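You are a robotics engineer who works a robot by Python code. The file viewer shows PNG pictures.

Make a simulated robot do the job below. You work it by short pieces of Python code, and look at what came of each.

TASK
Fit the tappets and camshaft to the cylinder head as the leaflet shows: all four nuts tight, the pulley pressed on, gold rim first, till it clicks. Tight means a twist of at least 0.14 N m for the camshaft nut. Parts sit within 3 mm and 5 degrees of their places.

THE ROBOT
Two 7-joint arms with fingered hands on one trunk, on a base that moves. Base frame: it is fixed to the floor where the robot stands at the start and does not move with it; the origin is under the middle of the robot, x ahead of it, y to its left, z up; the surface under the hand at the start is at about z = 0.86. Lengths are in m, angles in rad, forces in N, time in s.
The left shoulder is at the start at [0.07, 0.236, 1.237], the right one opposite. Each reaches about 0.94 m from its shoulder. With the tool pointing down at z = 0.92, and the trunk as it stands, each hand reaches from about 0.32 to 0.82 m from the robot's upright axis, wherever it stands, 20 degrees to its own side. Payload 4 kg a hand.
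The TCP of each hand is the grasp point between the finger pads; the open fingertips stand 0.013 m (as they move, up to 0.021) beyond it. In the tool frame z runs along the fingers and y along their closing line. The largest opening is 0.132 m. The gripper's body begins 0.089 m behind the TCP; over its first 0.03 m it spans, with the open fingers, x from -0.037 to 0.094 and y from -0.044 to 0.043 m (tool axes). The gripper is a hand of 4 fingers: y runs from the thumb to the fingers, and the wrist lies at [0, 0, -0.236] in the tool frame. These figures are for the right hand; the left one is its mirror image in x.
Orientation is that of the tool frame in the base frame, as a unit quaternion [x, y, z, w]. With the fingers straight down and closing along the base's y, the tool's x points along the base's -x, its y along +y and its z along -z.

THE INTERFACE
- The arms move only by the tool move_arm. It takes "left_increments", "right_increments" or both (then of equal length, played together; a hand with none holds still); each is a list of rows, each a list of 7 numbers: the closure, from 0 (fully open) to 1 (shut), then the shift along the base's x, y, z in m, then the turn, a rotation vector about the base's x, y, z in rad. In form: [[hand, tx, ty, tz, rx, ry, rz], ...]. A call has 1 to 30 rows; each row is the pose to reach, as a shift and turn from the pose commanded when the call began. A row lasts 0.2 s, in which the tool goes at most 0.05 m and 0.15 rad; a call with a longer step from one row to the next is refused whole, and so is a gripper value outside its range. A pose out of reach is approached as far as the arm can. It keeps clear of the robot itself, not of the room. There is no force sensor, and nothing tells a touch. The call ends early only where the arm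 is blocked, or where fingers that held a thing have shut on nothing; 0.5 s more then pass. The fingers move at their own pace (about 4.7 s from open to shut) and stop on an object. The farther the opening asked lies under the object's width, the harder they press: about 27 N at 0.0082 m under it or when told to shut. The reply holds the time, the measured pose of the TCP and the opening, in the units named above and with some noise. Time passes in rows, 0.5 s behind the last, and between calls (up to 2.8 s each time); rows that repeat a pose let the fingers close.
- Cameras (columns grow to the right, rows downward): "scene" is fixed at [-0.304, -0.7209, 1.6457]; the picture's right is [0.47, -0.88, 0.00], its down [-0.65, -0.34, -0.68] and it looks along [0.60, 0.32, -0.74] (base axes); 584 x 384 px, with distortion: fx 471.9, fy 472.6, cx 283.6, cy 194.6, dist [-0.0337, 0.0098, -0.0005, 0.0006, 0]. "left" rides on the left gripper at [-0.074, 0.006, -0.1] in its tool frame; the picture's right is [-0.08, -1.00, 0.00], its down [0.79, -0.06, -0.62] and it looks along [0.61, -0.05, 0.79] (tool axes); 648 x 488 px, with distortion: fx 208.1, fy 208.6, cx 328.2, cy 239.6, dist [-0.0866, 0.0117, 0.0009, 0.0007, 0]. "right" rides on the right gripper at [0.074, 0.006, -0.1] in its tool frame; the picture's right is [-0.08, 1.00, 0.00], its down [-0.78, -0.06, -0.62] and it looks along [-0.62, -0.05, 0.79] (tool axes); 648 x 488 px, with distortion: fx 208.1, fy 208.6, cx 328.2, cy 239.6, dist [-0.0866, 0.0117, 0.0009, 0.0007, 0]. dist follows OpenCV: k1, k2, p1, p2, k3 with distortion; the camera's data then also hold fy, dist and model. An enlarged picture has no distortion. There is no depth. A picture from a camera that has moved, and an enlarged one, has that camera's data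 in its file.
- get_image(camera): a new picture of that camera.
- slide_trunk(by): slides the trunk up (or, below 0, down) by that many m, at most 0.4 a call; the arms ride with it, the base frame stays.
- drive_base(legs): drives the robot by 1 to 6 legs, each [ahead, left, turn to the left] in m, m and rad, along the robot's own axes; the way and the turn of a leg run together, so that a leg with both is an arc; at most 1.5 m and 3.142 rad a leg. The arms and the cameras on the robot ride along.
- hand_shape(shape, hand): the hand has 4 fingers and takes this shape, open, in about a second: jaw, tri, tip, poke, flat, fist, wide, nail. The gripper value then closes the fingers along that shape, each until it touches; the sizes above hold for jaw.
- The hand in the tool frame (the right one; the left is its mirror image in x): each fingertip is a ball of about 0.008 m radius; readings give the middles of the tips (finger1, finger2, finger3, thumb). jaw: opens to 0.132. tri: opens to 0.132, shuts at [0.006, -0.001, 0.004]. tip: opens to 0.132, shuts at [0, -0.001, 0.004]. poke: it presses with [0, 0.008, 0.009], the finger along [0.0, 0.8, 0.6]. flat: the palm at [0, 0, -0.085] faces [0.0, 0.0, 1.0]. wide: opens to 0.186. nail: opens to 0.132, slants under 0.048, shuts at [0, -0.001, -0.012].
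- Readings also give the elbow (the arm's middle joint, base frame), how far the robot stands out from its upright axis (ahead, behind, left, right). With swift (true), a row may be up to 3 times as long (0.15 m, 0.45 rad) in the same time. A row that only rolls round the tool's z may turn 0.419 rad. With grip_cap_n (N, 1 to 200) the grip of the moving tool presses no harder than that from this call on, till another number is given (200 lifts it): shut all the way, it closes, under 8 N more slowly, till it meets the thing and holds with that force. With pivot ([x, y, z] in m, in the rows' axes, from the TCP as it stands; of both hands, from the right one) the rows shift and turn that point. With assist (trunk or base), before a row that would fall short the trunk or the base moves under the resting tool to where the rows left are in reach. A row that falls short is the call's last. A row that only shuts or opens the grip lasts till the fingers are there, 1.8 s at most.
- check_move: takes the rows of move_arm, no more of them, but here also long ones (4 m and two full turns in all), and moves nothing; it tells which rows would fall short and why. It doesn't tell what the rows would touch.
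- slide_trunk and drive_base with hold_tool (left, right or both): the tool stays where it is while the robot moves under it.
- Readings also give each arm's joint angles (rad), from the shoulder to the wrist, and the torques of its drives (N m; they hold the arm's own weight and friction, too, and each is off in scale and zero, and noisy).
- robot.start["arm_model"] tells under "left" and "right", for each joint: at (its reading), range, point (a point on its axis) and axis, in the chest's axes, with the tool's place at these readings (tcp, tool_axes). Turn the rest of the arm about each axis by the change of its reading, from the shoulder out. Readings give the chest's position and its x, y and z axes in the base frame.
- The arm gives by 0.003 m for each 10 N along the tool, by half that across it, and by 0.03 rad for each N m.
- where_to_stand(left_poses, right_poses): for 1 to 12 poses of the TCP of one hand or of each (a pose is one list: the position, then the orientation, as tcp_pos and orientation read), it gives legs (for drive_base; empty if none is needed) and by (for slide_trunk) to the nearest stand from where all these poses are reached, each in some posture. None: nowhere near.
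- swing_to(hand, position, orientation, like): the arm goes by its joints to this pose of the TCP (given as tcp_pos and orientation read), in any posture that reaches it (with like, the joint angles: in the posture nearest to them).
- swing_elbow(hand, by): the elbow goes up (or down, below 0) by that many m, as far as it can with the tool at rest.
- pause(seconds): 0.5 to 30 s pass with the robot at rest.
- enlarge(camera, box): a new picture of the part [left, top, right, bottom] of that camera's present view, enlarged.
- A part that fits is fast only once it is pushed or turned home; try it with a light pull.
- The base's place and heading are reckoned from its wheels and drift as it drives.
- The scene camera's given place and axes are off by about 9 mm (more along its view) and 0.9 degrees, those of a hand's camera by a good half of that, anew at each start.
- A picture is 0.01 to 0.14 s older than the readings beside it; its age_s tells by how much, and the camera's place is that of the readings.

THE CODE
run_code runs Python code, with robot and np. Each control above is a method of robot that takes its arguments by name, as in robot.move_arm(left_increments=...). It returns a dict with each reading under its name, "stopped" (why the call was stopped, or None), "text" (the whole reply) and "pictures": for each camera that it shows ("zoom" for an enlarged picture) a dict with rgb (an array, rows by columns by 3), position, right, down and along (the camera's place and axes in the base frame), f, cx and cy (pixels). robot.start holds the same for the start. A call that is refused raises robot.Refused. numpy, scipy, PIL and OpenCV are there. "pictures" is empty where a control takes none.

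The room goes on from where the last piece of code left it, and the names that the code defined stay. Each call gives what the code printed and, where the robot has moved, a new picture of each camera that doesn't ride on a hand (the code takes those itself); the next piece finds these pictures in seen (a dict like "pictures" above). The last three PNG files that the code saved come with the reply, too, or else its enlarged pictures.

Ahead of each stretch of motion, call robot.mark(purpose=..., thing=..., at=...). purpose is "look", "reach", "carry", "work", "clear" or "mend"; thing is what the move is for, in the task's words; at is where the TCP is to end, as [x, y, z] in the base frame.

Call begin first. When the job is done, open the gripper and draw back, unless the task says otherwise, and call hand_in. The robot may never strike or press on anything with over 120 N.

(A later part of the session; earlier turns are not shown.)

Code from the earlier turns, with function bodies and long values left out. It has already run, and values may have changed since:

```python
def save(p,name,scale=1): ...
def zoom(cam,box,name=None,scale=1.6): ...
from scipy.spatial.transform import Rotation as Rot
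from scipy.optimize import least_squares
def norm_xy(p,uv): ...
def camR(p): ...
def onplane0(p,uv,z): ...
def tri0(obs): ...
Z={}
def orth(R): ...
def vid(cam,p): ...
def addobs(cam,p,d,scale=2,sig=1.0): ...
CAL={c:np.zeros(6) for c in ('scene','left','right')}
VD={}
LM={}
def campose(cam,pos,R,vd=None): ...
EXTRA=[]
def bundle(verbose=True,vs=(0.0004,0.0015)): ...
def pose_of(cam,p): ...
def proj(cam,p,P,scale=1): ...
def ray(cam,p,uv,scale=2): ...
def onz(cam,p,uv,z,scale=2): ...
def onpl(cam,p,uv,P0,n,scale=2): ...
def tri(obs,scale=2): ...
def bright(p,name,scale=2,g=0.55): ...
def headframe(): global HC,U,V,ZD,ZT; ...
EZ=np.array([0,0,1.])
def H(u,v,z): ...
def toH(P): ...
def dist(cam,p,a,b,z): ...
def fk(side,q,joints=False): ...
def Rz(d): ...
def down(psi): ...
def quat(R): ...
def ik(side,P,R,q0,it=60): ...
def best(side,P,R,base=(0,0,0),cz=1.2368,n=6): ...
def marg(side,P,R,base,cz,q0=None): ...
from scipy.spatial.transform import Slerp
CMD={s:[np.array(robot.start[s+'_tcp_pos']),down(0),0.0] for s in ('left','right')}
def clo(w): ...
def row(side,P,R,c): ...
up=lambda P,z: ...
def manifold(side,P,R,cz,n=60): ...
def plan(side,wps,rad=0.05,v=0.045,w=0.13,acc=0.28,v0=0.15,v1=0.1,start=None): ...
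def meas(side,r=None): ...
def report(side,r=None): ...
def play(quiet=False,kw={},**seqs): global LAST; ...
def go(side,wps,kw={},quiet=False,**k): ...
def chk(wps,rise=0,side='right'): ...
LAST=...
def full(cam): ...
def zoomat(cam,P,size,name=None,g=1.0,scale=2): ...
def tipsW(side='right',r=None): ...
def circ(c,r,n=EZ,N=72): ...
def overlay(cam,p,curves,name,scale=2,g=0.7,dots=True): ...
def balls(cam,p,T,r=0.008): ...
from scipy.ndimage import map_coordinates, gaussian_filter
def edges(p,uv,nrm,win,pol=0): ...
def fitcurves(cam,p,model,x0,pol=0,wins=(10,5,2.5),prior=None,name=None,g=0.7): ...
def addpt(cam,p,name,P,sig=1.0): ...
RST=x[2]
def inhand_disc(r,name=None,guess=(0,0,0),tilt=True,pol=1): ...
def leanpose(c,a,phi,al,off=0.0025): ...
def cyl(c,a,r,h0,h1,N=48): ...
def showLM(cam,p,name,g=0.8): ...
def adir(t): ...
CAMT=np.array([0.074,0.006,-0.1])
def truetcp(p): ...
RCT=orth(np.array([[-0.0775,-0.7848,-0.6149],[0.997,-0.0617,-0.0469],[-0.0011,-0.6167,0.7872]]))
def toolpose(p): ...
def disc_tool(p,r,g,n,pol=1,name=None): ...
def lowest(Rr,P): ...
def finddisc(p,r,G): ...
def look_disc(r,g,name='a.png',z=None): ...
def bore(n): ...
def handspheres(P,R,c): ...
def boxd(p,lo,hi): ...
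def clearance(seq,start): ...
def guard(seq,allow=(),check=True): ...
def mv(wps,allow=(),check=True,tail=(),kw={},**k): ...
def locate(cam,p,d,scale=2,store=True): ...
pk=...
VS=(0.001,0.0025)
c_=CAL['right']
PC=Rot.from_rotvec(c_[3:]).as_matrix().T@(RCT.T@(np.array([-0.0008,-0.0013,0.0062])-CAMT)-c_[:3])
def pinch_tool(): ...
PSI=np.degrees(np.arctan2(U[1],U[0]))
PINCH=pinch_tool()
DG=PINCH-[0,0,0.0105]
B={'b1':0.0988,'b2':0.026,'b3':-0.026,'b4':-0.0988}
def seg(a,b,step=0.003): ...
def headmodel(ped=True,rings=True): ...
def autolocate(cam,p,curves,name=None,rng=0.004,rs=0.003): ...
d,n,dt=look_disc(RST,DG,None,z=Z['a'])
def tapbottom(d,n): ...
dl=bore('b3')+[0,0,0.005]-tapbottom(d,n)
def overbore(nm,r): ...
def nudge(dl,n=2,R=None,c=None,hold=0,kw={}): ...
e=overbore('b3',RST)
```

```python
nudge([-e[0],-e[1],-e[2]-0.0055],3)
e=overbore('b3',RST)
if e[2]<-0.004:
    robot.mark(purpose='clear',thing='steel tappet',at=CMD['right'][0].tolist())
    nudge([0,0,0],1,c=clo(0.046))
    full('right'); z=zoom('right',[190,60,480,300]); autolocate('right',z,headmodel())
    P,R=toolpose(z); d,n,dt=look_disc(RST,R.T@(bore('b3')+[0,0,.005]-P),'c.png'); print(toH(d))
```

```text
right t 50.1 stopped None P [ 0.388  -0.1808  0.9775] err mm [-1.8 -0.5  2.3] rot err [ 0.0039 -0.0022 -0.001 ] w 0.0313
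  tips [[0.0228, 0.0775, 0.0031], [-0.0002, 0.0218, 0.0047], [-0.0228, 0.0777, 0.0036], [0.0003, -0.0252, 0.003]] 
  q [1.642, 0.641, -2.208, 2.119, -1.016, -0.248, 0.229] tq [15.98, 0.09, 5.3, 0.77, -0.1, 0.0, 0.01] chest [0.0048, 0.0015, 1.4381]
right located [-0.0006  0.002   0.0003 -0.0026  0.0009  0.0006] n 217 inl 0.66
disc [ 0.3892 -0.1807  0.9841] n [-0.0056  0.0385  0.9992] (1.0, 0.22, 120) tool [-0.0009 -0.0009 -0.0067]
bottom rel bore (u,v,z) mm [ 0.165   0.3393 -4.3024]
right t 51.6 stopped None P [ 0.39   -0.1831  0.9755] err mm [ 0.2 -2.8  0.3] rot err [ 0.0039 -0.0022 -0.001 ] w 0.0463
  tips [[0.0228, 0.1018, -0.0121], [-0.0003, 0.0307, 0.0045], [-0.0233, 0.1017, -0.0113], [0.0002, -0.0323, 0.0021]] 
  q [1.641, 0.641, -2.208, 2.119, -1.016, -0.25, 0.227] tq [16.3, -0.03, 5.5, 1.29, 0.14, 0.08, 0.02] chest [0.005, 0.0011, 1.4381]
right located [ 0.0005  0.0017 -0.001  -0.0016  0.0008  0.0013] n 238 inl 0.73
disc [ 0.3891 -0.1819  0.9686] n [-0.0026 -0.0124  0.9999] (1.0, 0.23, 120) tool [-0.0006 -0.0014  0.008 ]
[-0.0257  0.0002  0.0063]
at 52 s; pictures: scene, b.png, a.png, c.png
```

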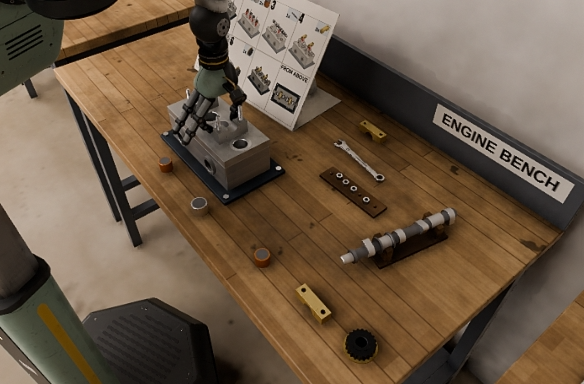

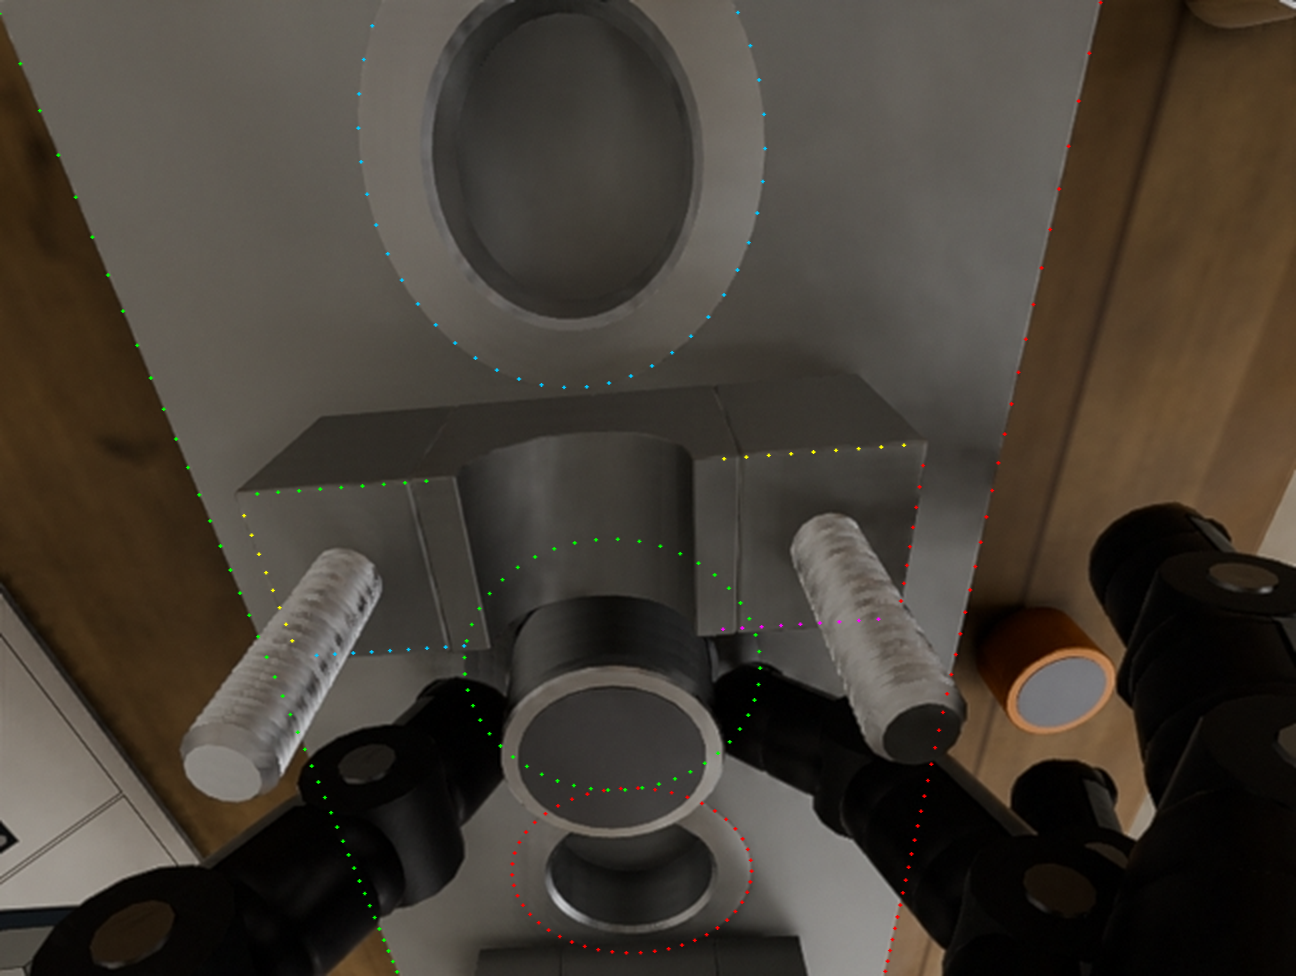

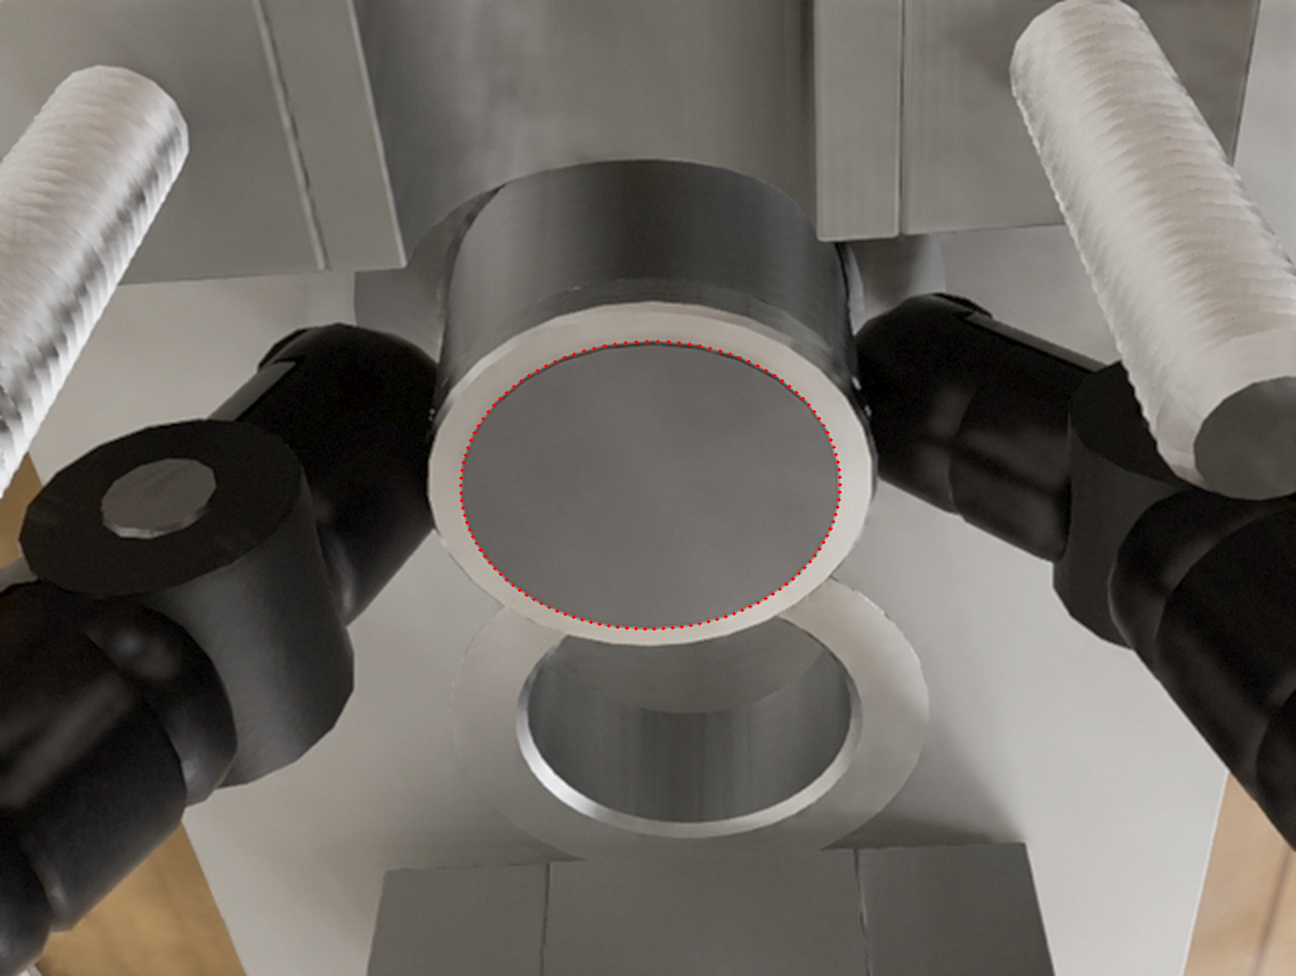

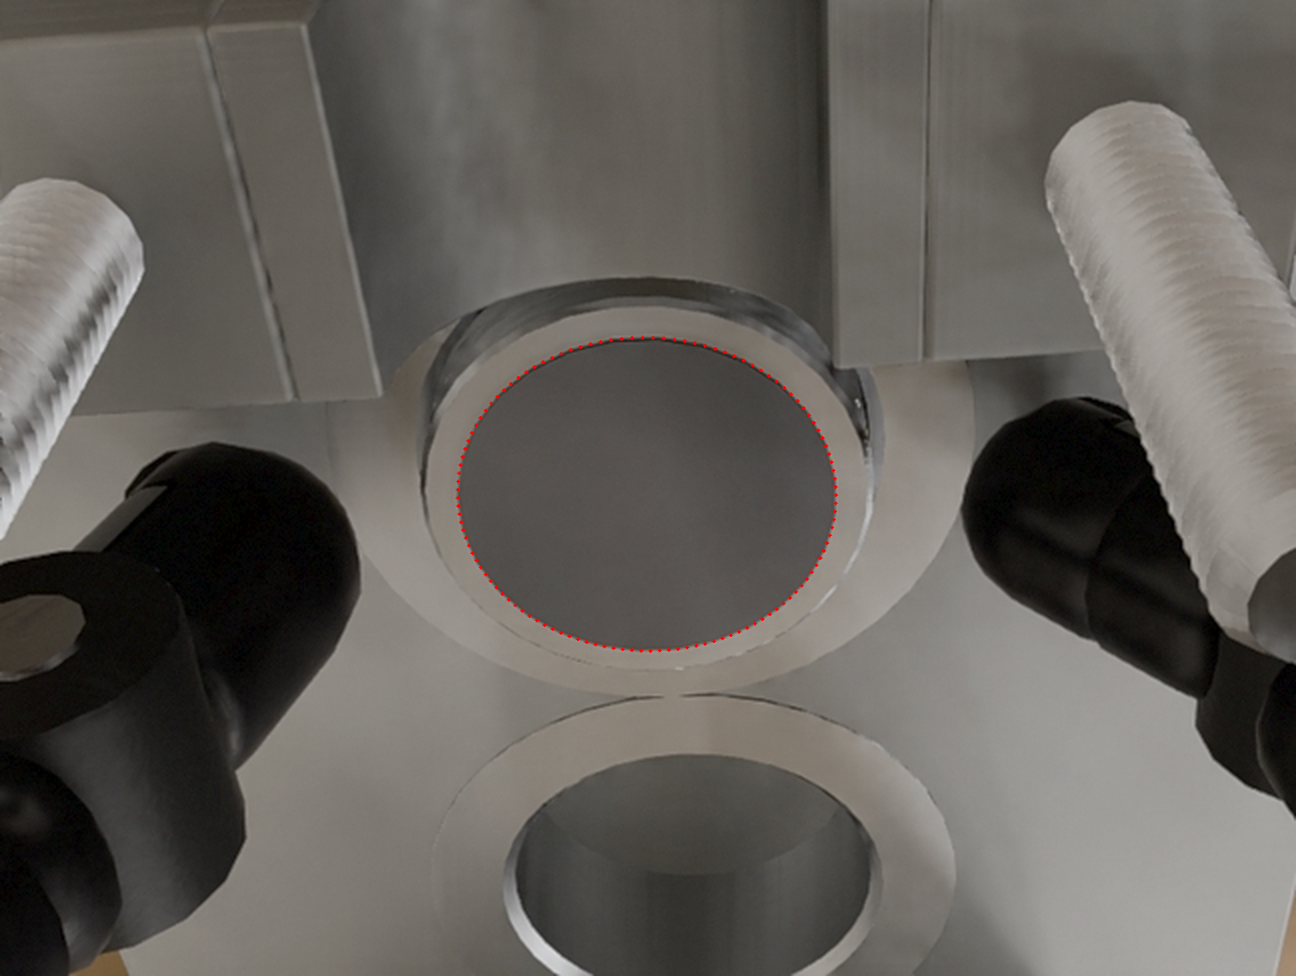

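```python
print('bore floor',toH(onpl('right',Z['a'],(690,873),H(0.044,0,0),U)))
CMD['right'][0]=CMD['right'][0]+[-.0013,-.0017,.0015]
def grasp_pose(t,psi): R=down(psi); return LM[t]-R@DG,R
Pg,Rg=grasp_pose('stA',30)
robot.mark(purpose='reach',thing='second steel tappet',at=Pg.tolist())
mv([(H(-.024,0,.04),None,None),(H(-.024,-.115,.04),None,clo(.049)),(up(Pg,.945),Rg,None),(Pg+[0,0,.004],None,None)],rad=[.015,.03,.025],v=0.035)
d,n,dt=look_disc(RST,DG+[0,0,.004],'a.png')
```

```text
bore floor [ 0.044   0.0013 -0.0188]
rows 14 clear {'table': 0.011, 'head': 0.004, 'ped': 0.015, 'stud': 0.019, 'leaflet': 0.127}
right t 54.9 stopped None P [ 0.2225 -0.2215  0.8861] err mm [-1.  -0.2  0.7] rot err [0.0067 0.0059 0.0003] w 0.0484
  tips [[0.0228, 0.1018, -0.0121], [0.0001, 0.0316, 0.0048], [-0.0227, 0.1014, -0.0113], [-0.0003, -0.0325, 0.0028]] 
  q [1.15, 0.878, -2.182, 2.276, -0.92, -0.78, 0.686] tq [10.58, 3.62, 2.79, 5.1, 0.22, 0.02, -0.02] chest [0.0043, -0.0006, 1.4349]
disc [ 0.2261 -0.223   0.8868] n [-0.0128 -0.0058  0.9999] (0.98, 0.24, 120) tool [-0.0044 -0.003   0.0001]
at 55 s; pictures: scene, a.png
```

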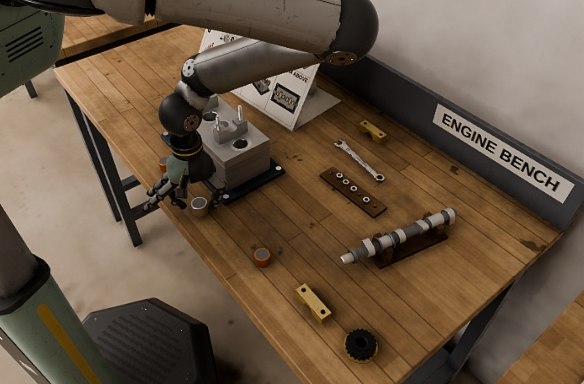

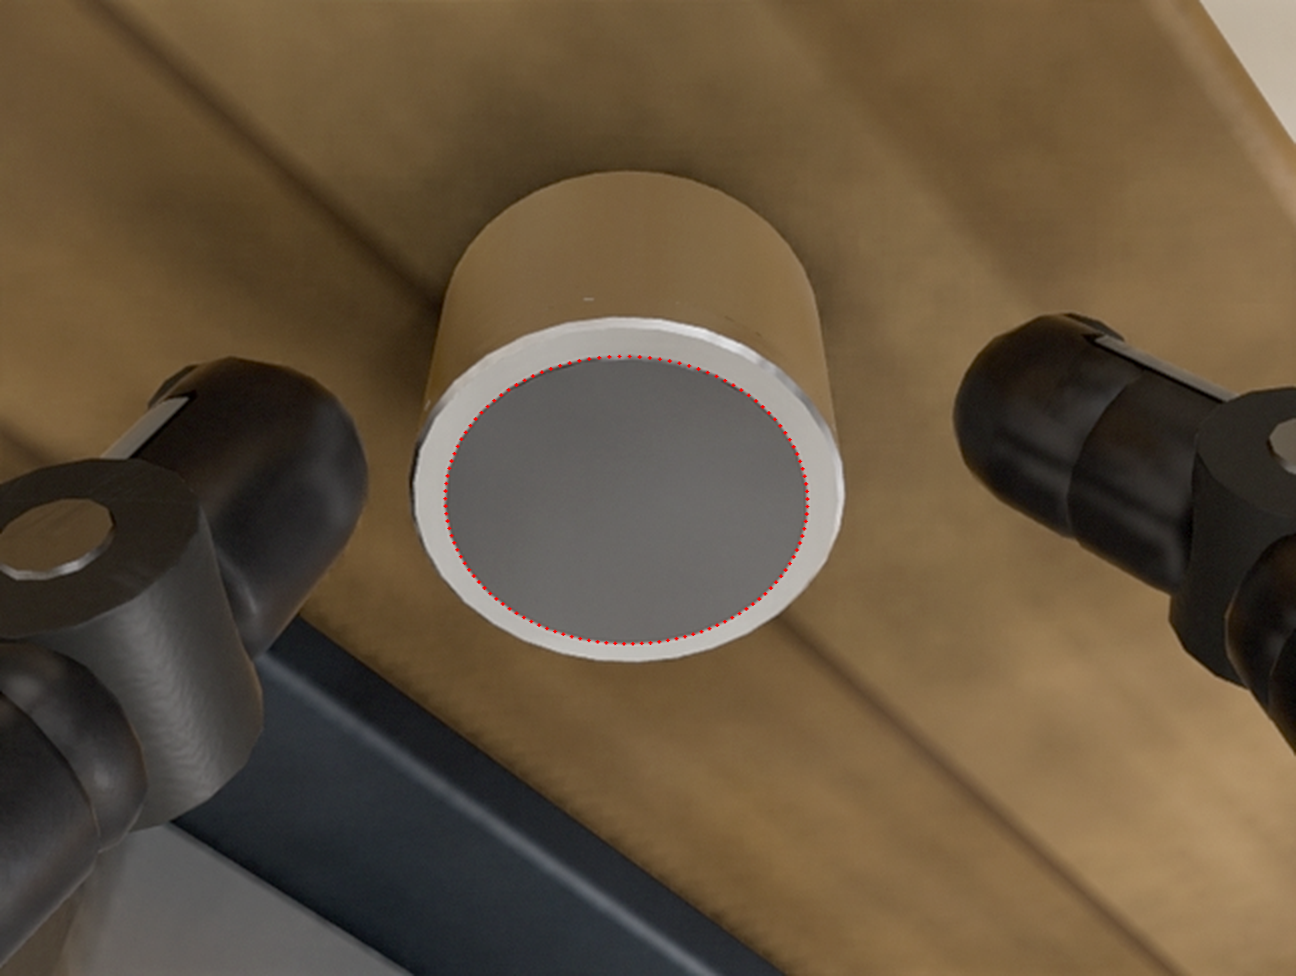

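```python
def centre_and_grip(dt,r,wd):
    nudge(CMD['right'][1]@(dt-DG),3,c=clo(wd+.008))
    d,n,dt=look_disc(r,DG,None)
    assert np.linalg.norm(dt-DG)<0.003
    dl=CMD['right'][1]@(dt-DG) if abs(dt[0]-DG[0])>0.0006 or dt[2]-DG[2]>0.0015 else np.zeros(3)
    P,R,c=CMD['right']; play(right=([(P+dl,R,c)] if dl.any() else [])+[(P+dl,R,clo(wd-.0065))])
    d,n,dt=look_disc(r,DG,'c.png'); assert abs(dt[0]-DG[0])<0.0015 and dt[2]<-0.004 and wd-0.0055<LAST['right_grip_width']<wd-0.002
centre_and_grip(dt,RST,0.0355)
Pb=bore('b2')+[0,0,.0262+.004]-down(PSI)@DG
robot.mark(purpose='carry',thing='second steel tappet',at=(Pb-[0,0,.009]).tolist())
mv([(up(CMD['right'][0],.945),None,None),(H(0.0,-.118,.05),down(PSI),None),(H(0.024,-.07,.05),None,None),(up(Pb,ZD+.05),None,None),(Pb,None,None)],rad=[.025,.02,.02,.015],v=0.035,acc=.2)
e=overbore('b2',RST)
```

```text
right t 55.9 stopped None P [ 0.2263 -0.2228  0.8789] err mm [-1.6 -1.7 -0.3] rot err [0.0072 0.004  0.0003] w 0.0428
  tips [[0.023, 0.1028, -0.0115], [0.0005, 0.0284, 0.0044], [-0.0232, 0.0988, -0.0094], [-0.0001, -0.0312, 0.0039]] 
  q [1.141, 0.874, -2.178, 2.246, -0.897, -0.77, 0.656] tq [9.9, 3.74, 2.72, 4.27, 0.17, 0.13, 0.0] chest [0.0046, -0.0004, 1.4349]
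disc [ 0.227  -0.2234  0.8869] n [-0.0133 -0.0089  0.9999] (0.96, 0.25, 120) tool [ 0.0008 -0.0004 -0.007 ]
right t 57.2 stopped None P [ 0.225  -0.2228  0.8797] err mm [-1.4 -1.6 -0.4] rot err [0.0072 0.004  0.0003] w 0.0303
  tips [[0.0228, 0.0932, -0.0045], [0.0007, 0.023, 0.0047], [-0.023, 0.0925, -0.0037], [-0.0007, -0.0252, 0.0023]] 
  q [1.141, 0.878, -2.178, 2.251, -0.899, -0.771, 0.656] tq [9.96, 2.87, 3.12, 5.02, 0.09, 0.1, 0.04] chest [0.0045, -0.0005, 1.4349]
disc [ 0.2271 -0.224   0.8869] n [-0.0175 -0.0003  0.9998] (0.97, 0.23, 120) tool [-0.0007 -0.0004 -0.0064]
rows 16 clear {'table': 0.008, 'head': 0.011, 'ped': 0.016, 'stud': 0.021, 'leaflet': 0.135}
right t 60.7 stopped None P [ 0.4089 -0.1348  0.9845] err mm [ 0.5 -0.3 -1.8] rot err [ 0.      0.     -0.0014] w 0.0297
  tips [[0.0233, 0.0911, -0.0028], [0.0004, 0.0237, 0.0064], [-0.0229, 0.0906, -0.0037], [0.0001, -0.0244, 0.0039]] 
  q [1.548, 0.546, -2.019, 2.028, -1.159, -0.218, 0.281] tq [17.72, 0.66, 6.63, 1.55, 0.17, 0.0, 0.07] chest [0.0042, -0.0004, 1.4351]
right located [ 0.0006  0.0004  0.0004  0.0011 -0.0021  0.0028] n 243 inl 0.67
disc [ 0.4084 -0.1344  0.9907] n [-0.0294 -0.0108  0.9995] (1.0, 0.24, 120) tool [-0.0006  0.0001 -0.0058]
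bottom rel bore (u,v,z) mm [-0.2764 -0.4229  2.2608]
at 61 s; pictures: scene, c.png, b.png, a.png
```

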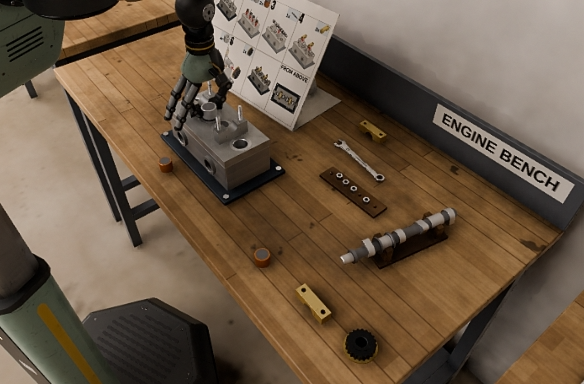

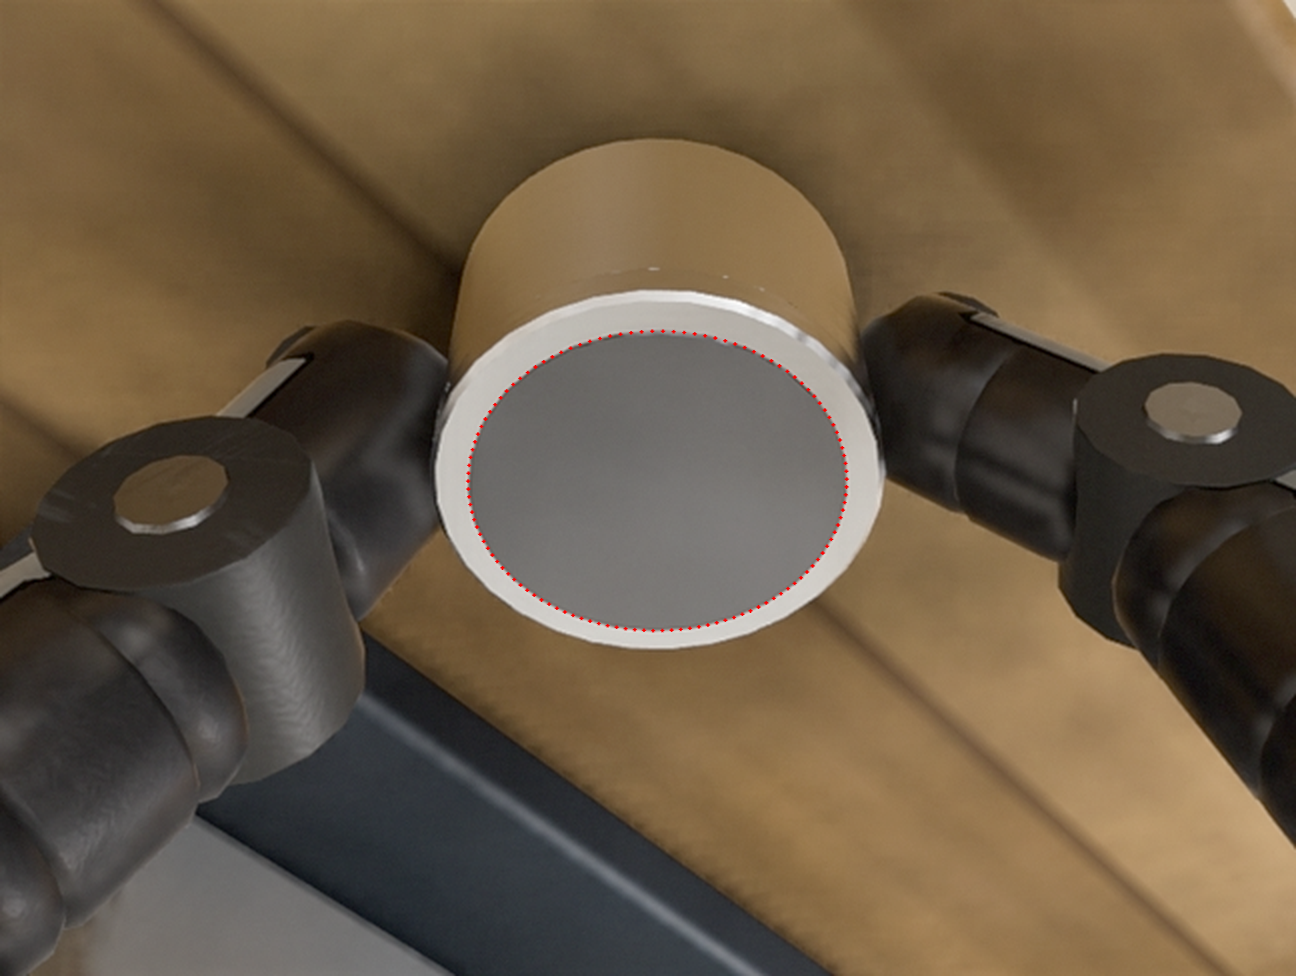

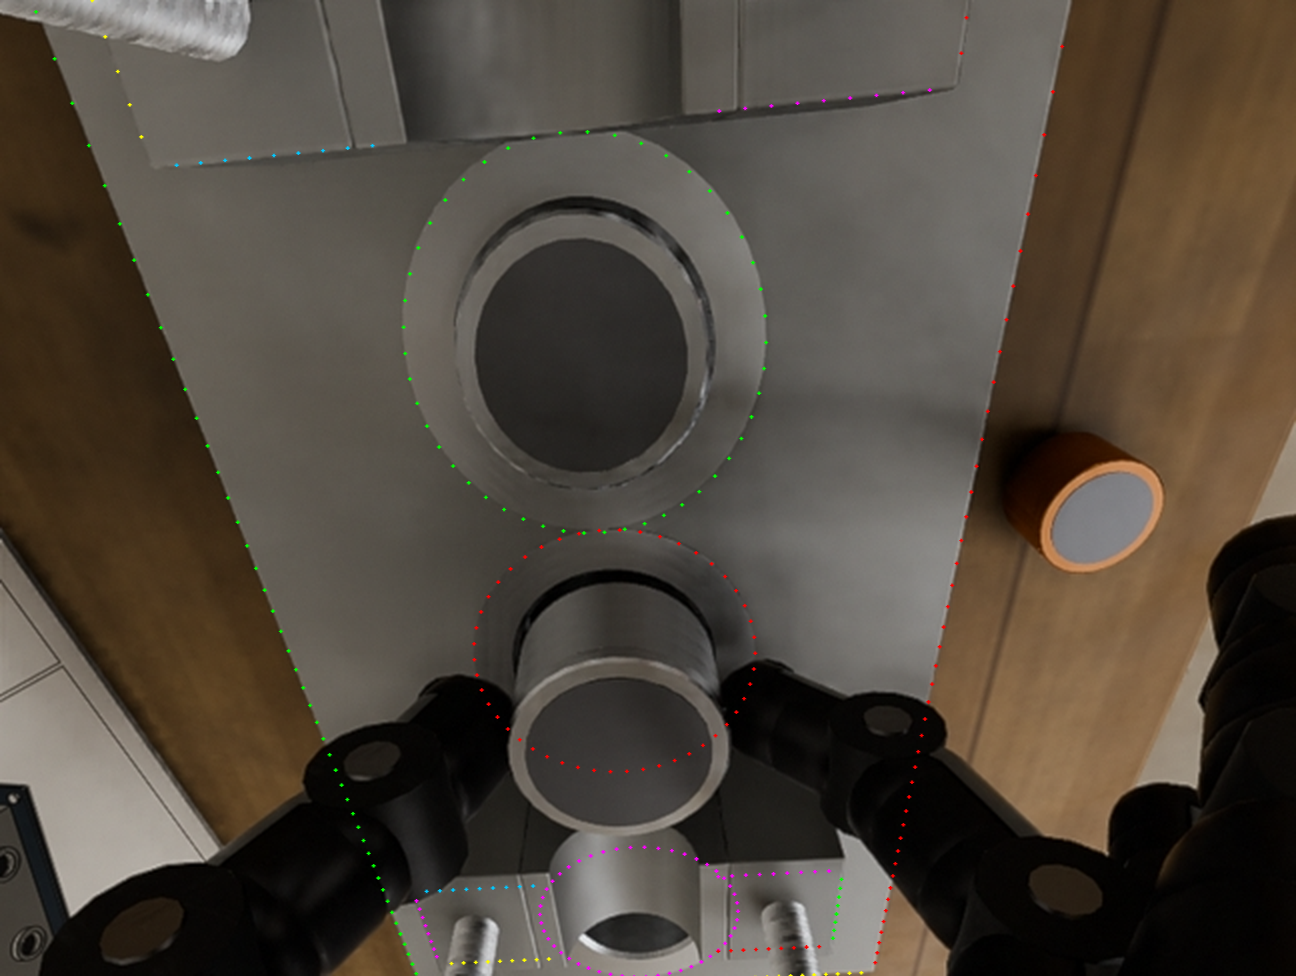

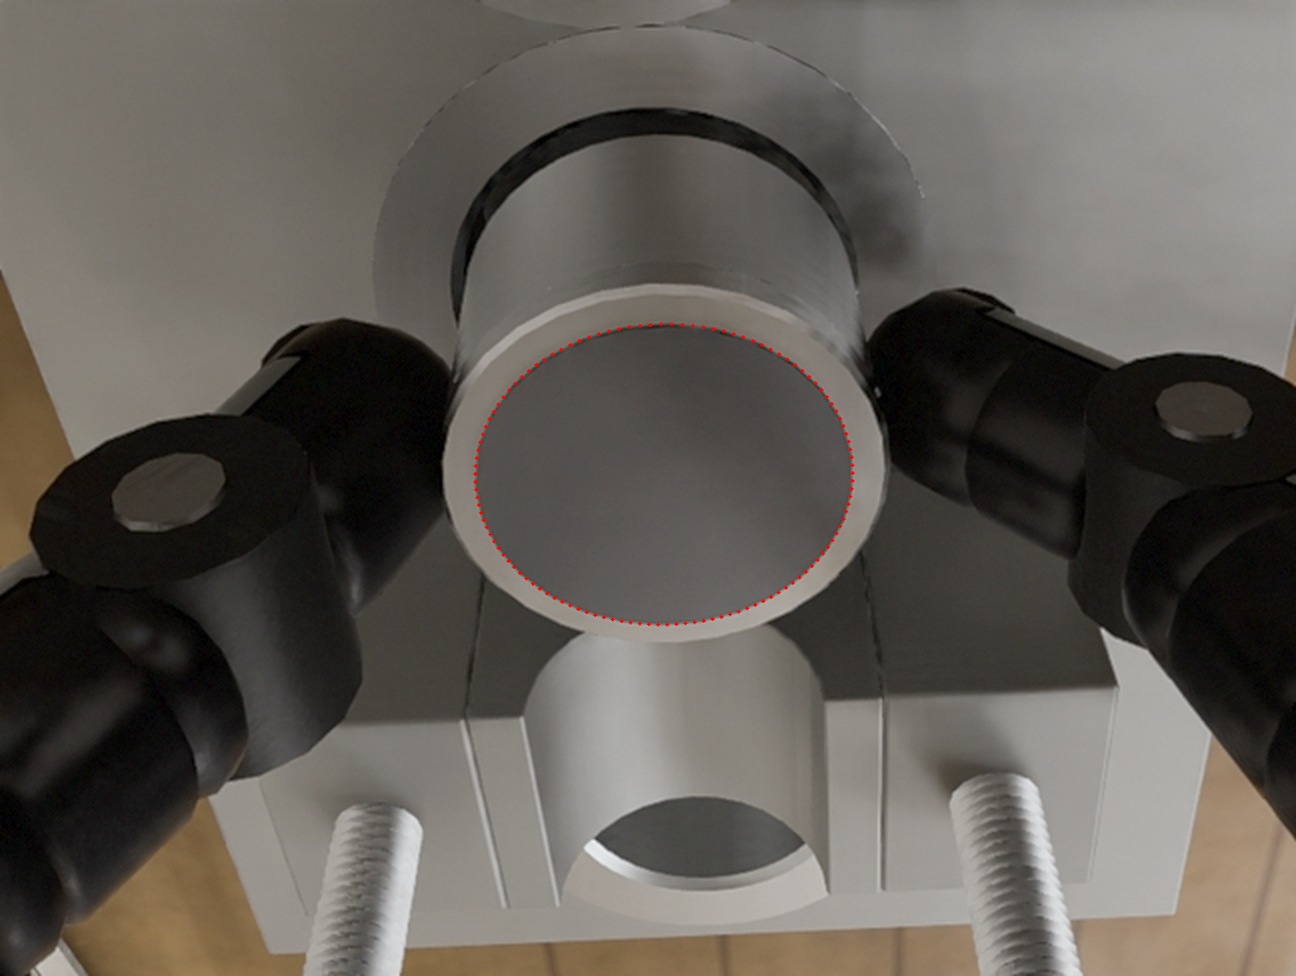

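```python
x,q=fitcurves('right',Z['w'],lambda x:[circ([x[0],x[1],LM['cuA'][2]],x[2])],[*LM['cuA'][:2],0.0128],wins=(4,3,2)); print('copper disc',x,q); RCU=0.0128
def insert_tappet(nm,r,wd,e,thing):
    nudge([-e[0],-e[1],-e[2]-0.0058],3)
    e=overbore(nm,r); assert e[2]<-0.0035
    robot.mark(purpose='clear',thing=thing,at=CMD['right'][0].tolist())
    nudge([0,0,0],1,c=clo(wd+0.011))
    full('right'); z=zoom('right',[190,60,480,300]); autolocate('right',z,headmodel())
    P,R=toolpose(z); d,n,dt=look_disc(r,R.T@(bore(nm)+[0,0,.006]-P),None); print('SEATED AT',toH(d)); assert toH(d)[2]<0.008
insert_tappet('b2',RST,0.0355,e,'second steel tappet')
Pg,Rg=grasp_pose('cuA',15)
robot.mark(purpose='reach',thing='copper tappet',at=Pg.tolist())
mv([(H(.024,0,.04),None,None),(H(.026,-.115,.04),None,None),(up(Pg,.975),Rg,None),(Pg+[0,0,.004],None,None)],rad=[.015,.03,.015],v=0.035)
d,n,dt=look_disc(RCU,DG+[0,0,.004],'a.png')
import os; os.remove('b.png')
```

```text
copper disc [ 0.2975 -0.0724  0.0139] (0.71, 0.54, 72)
right t 61.6 stopped None P [ 0.4085 -0.1341  0.9778] err mm [-0.4  0.3 -0.5] rot err [ 0.      0.     -0.0025] w 0.0302
  tips [[0.0233, 0.0911, -0.0028], [0.0, 0.0234, 0.0064], [-0.0229, 0.0906, -0.0037], [-0.0005, -0.0264, 0.0038]] 
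  q [1.536, 0.541, -2.023, 2.014, -1.15, -0.229, 0.274] tq [16.76, -0.14, 6.11, 1.52, 0.35, 0.28, 0.0] chest [0.0042, -0.0004, 1.4351]
right located [ 0.0001  0.0016  0.0003  0.0025 -0.0013  0.0022] n 228 inl 0.64
disc [ 0.4094 -0.1337  0.9852] n [-0.0158 -0.0262  0.9995] (1.0, 0.24, 120) tool [-0.0003 -0.0006 -0.0064]
bottom rel bore (u,v,z) mm [ 0.9572 -0.2937 -3.2111]
Traceback (most recent call last):
  File "code56", line 10, in <module>
    insert_tappet('b2',RST,0.0355,e,'second steel tappet')
    ~~~~~~~~~~~~~^^^^^^^^^^^^^^^^^^^^^^^^^^^^^^^^^^^^^^^^^
  File "code56", line 5, in insert_tappet
    e=overbore(nm,r); assert e[2]<-0.0035
                             ^^^^^^^^^^^^
AssertionError
at 62 s; pictures: scene, b.png, a.png
```

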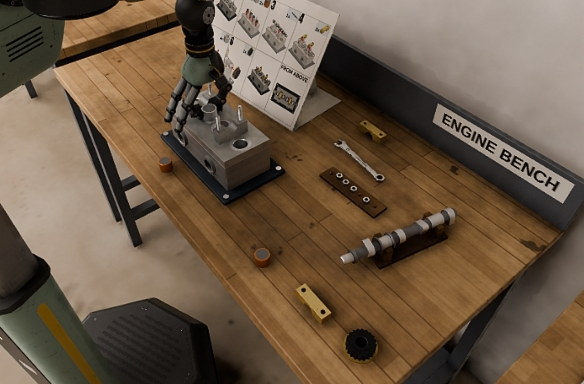

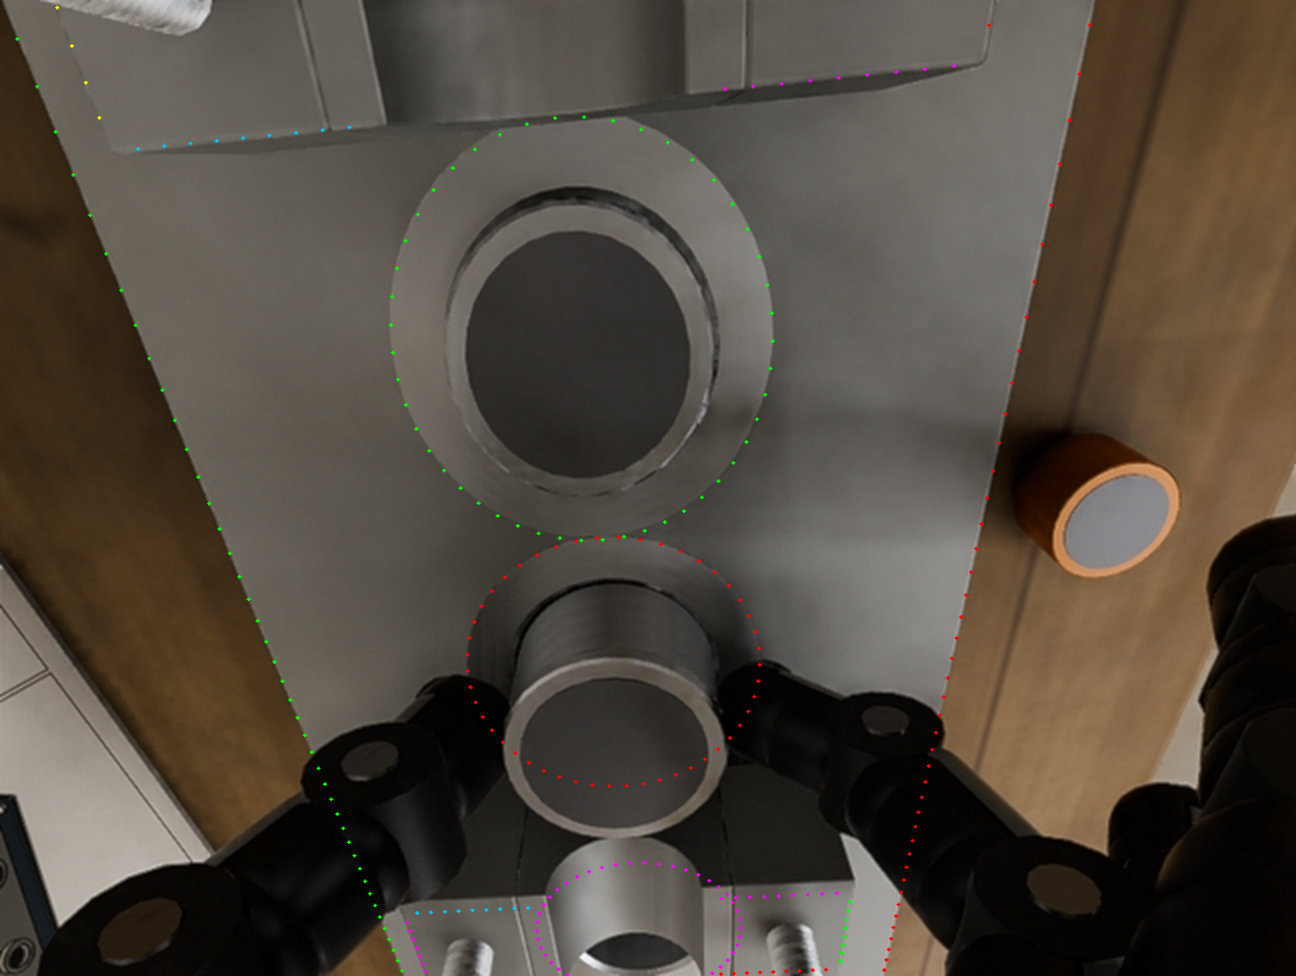

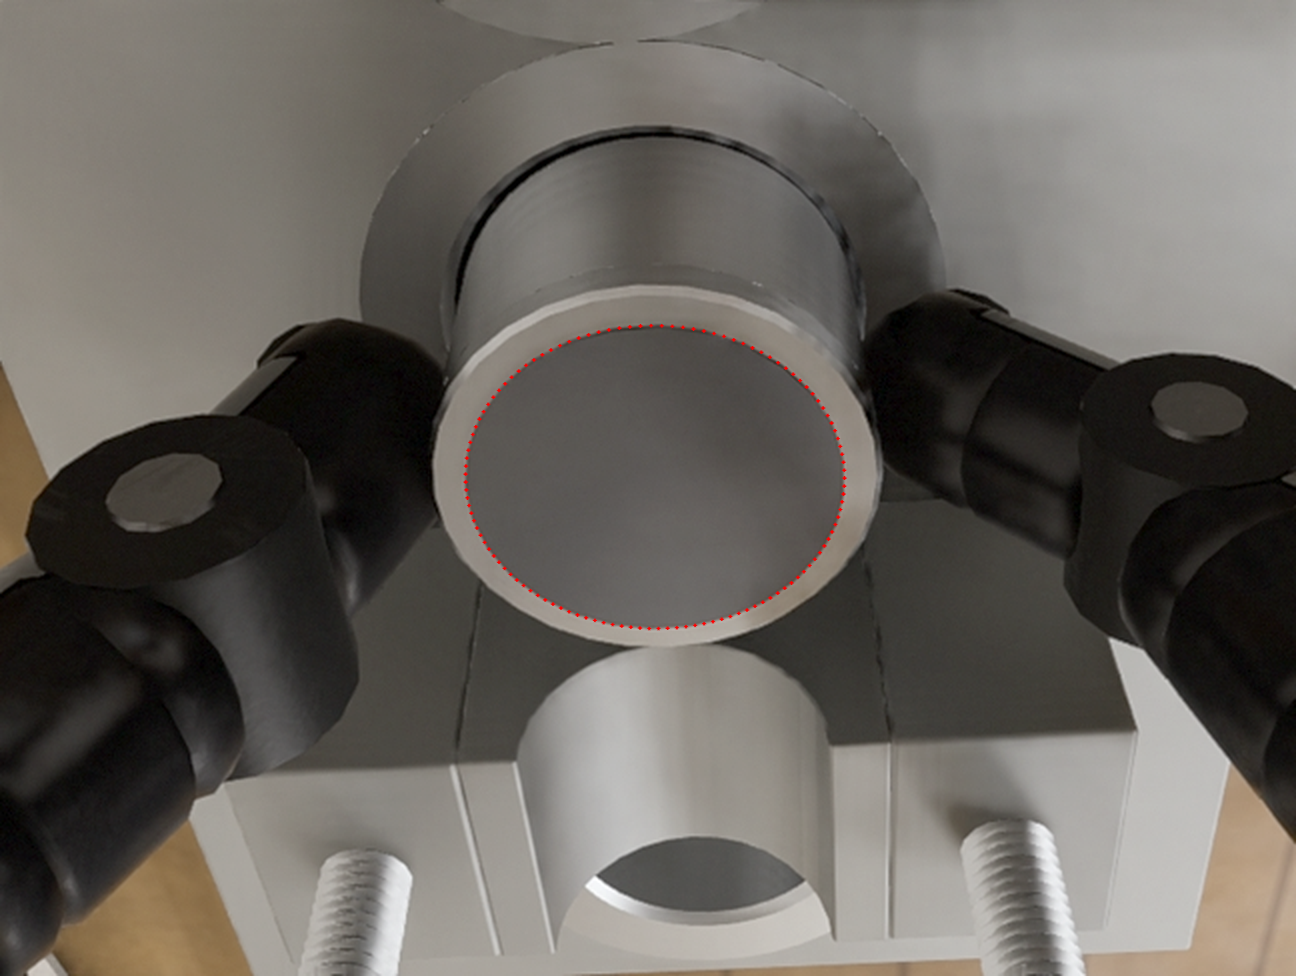

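```python
print('ped P faces',toH(onz('right',Z['a'],(1135,730),ZD+.0305)),toH(onz('right',Z['a'],(1104,929),ZD+.0305)))
G=finddisc(Z['w'],0.0128,LM['cuA']); o_,_=pose_of('right',Z['w']); G=o_+(G-o_)*(LM['cuA'][2]-o_[2])/(G[2]-o_[2])
x,q=fitcurves('right',Z['w'],lambda x:[circ([x[0],x[1],LM['cuA'][2]],x[2])],[*G[:2],0.0128],wins=(2,1.5,1.5)); print('copper disc',x,q)
def release_tappet(nm,r,wd,thing):
    robot.mark(purpose='clear',thing=thing,at=CMD['right'][0].tolist())
    nudge([0,0,0],1,c=clo(wd+0.011))
    full('right'); z=zoom('right',[190,60,480,300]); autolocate('right',z,headmodel())
    P,R=toolpose(z); d,n,dt=look_disc(r,R.T@(bore(nm)+[0,0,.006]-P),None); print('SEATED AT',toH(d)); assert toH(d)[2]<0.008
release_tappet('b2',RST,0.0355,'second steel tappet')
Pg,Rg=grasp_pose('cuA',15)
robot.mark(purpose='reach',thing='copper tappet',at=Pg.tolist())
mv([(H(.024,0,.04),None,None),(H(.026,-.115,.04),None,None),(up(Pg,.975),Rg,None),(Pg+[0,0,.004],None,None)],rad=[.015,.03,.015],v=0.035)
d,n,dt=look_disc(RCU,DG+[0,0,.004],'a.png')
```

```text
ped P faces [ 0.0489 -0.0381  0.0305] [ 0.076  -0.0382  0.0305]
copper disc [ 0.2964 -0.0734  0.0127] (1.0, 0.24, 72)
right t 63.3 stopped None P [ 0.408  -0.1337  0.9776] err mm [-0.9  0.7 -0.7] rot err [ 0.      0.     -0.0025] w 0.045
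  tips [[0.0227, 0.1026, -0.0121], [-0.0004, 0.0315, 0.0064], [-0.0228, 0.1002, -0.0088], [-0.0002, -0.033, 0.0043]] 
  q [1.534, 0.539, -2.023, 2.016, -1.15, -0.229, 0.274] tq [17.56, 0.41, 6.37, 1.16, 0.09, 0.07, 0.02] chest [0.004, -0.0003, 1.4351]
right located [ 0.0002  0.002   0.0003  0.0011 -0.0011  0.0021] n 234 inl 0.67
disc not found
disc [ 0.4039 -0.1513  0.9946] n [-0.125  -0.1011  0.987 ] (0.78, 0.36, 69) tool [ 0.0184 -0.0032 -0.016 ]
SEATED AT [0.0083 0.0016 0.0323]
Traceback (most recent call last):
  File "code57", line 10, in <module>
    release_tappet('b2',RST,0.0355,'second steel tappet')
    ~~~~~~~~~~~~~~^^^^^^^^^^^^^^^^^^^^^^^^^^^^^^^^^^^^^^^
  File "code57", line 9, in release_tappet
    P,R=toolpose(z); d,n,dt=look_disc(r,R.T@(bore(nm)+[0,0,.006]-P),None); print('SEATED AT',toH(d)); assert toH(d)[2]<0.008
                                                                                                             ^^^^^^^^^^^^^^^
AssertionError
at 63 s; pictures: scene, 228_zoom.png, 230_zoom.png
```

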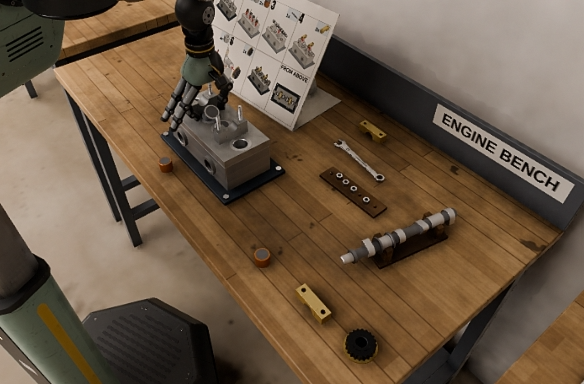

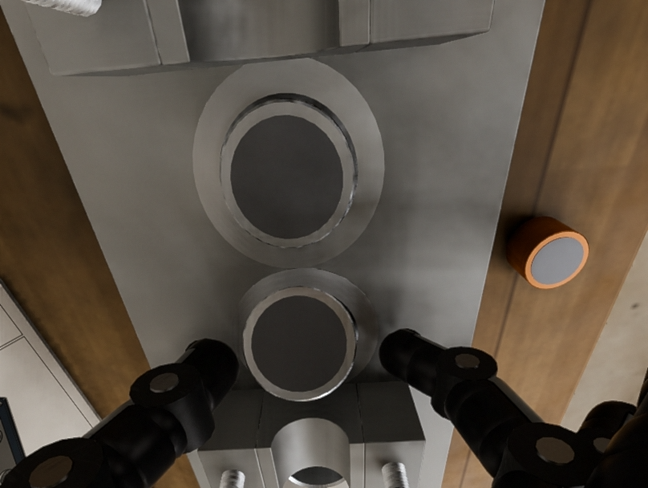

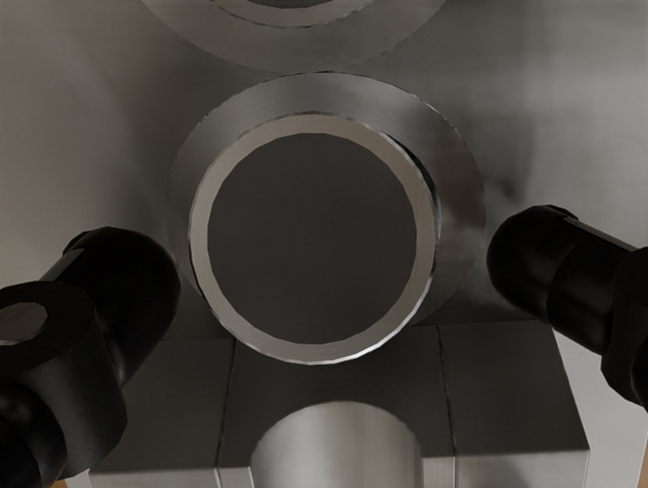

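```python
z=Z['a']; o,dd=ray('right',z,(312,238),1); G=o+dd*RST*z['f']/105
n0=np.cos(np.radians(28))*EZ-np.sin(np.radians(28))*U
full('scene'); Z['b']=zoomat('scene',bore('b2')+[0,0,.015],0.035,'b.png',0.7)
full('left'); Z['c']=zoomat('left',bore('b2')+[0,0,.015],0.035,'c.png',0.7)
for t in (20,28,36,44):
    n0=np.tan(np.radians(t))*-U
    x,q=fitcurves('right',z,lambda x:[circ(x[:3],RST,[x[3],x[4],1],120)],[*G,n0[0],n0[1]],wins=(6,3,2)); nn=np.array([x[3],x[4],1]); nn/=np.linalg.norm(nn); print(toH(x[:3]),toH(HC+nn),q)
print('tool',toH(toolpose(z)[0]))
```

```text
[0.0168 0.001  0.0181] [-0.5377  0.0538  0.8414] (1.0, 0.22, 120)
[0.0168 0.0009 0.018 ] [-0.5431  0.0482  0.8383] (1.0, 0.21, 120)
[0.0168 0.0009 0.018 ] [-0.539   0.0457  0.8411] (1.0, 0.22, 120)
[0.0168 0.0009 0.018 ] [-0.5424  0.0478  0.8387] (1.0, 0.23, 120)
tool [ 0.0267 -0.0015  0.0163]
at 63 s; pictures: b.png, c.png
```

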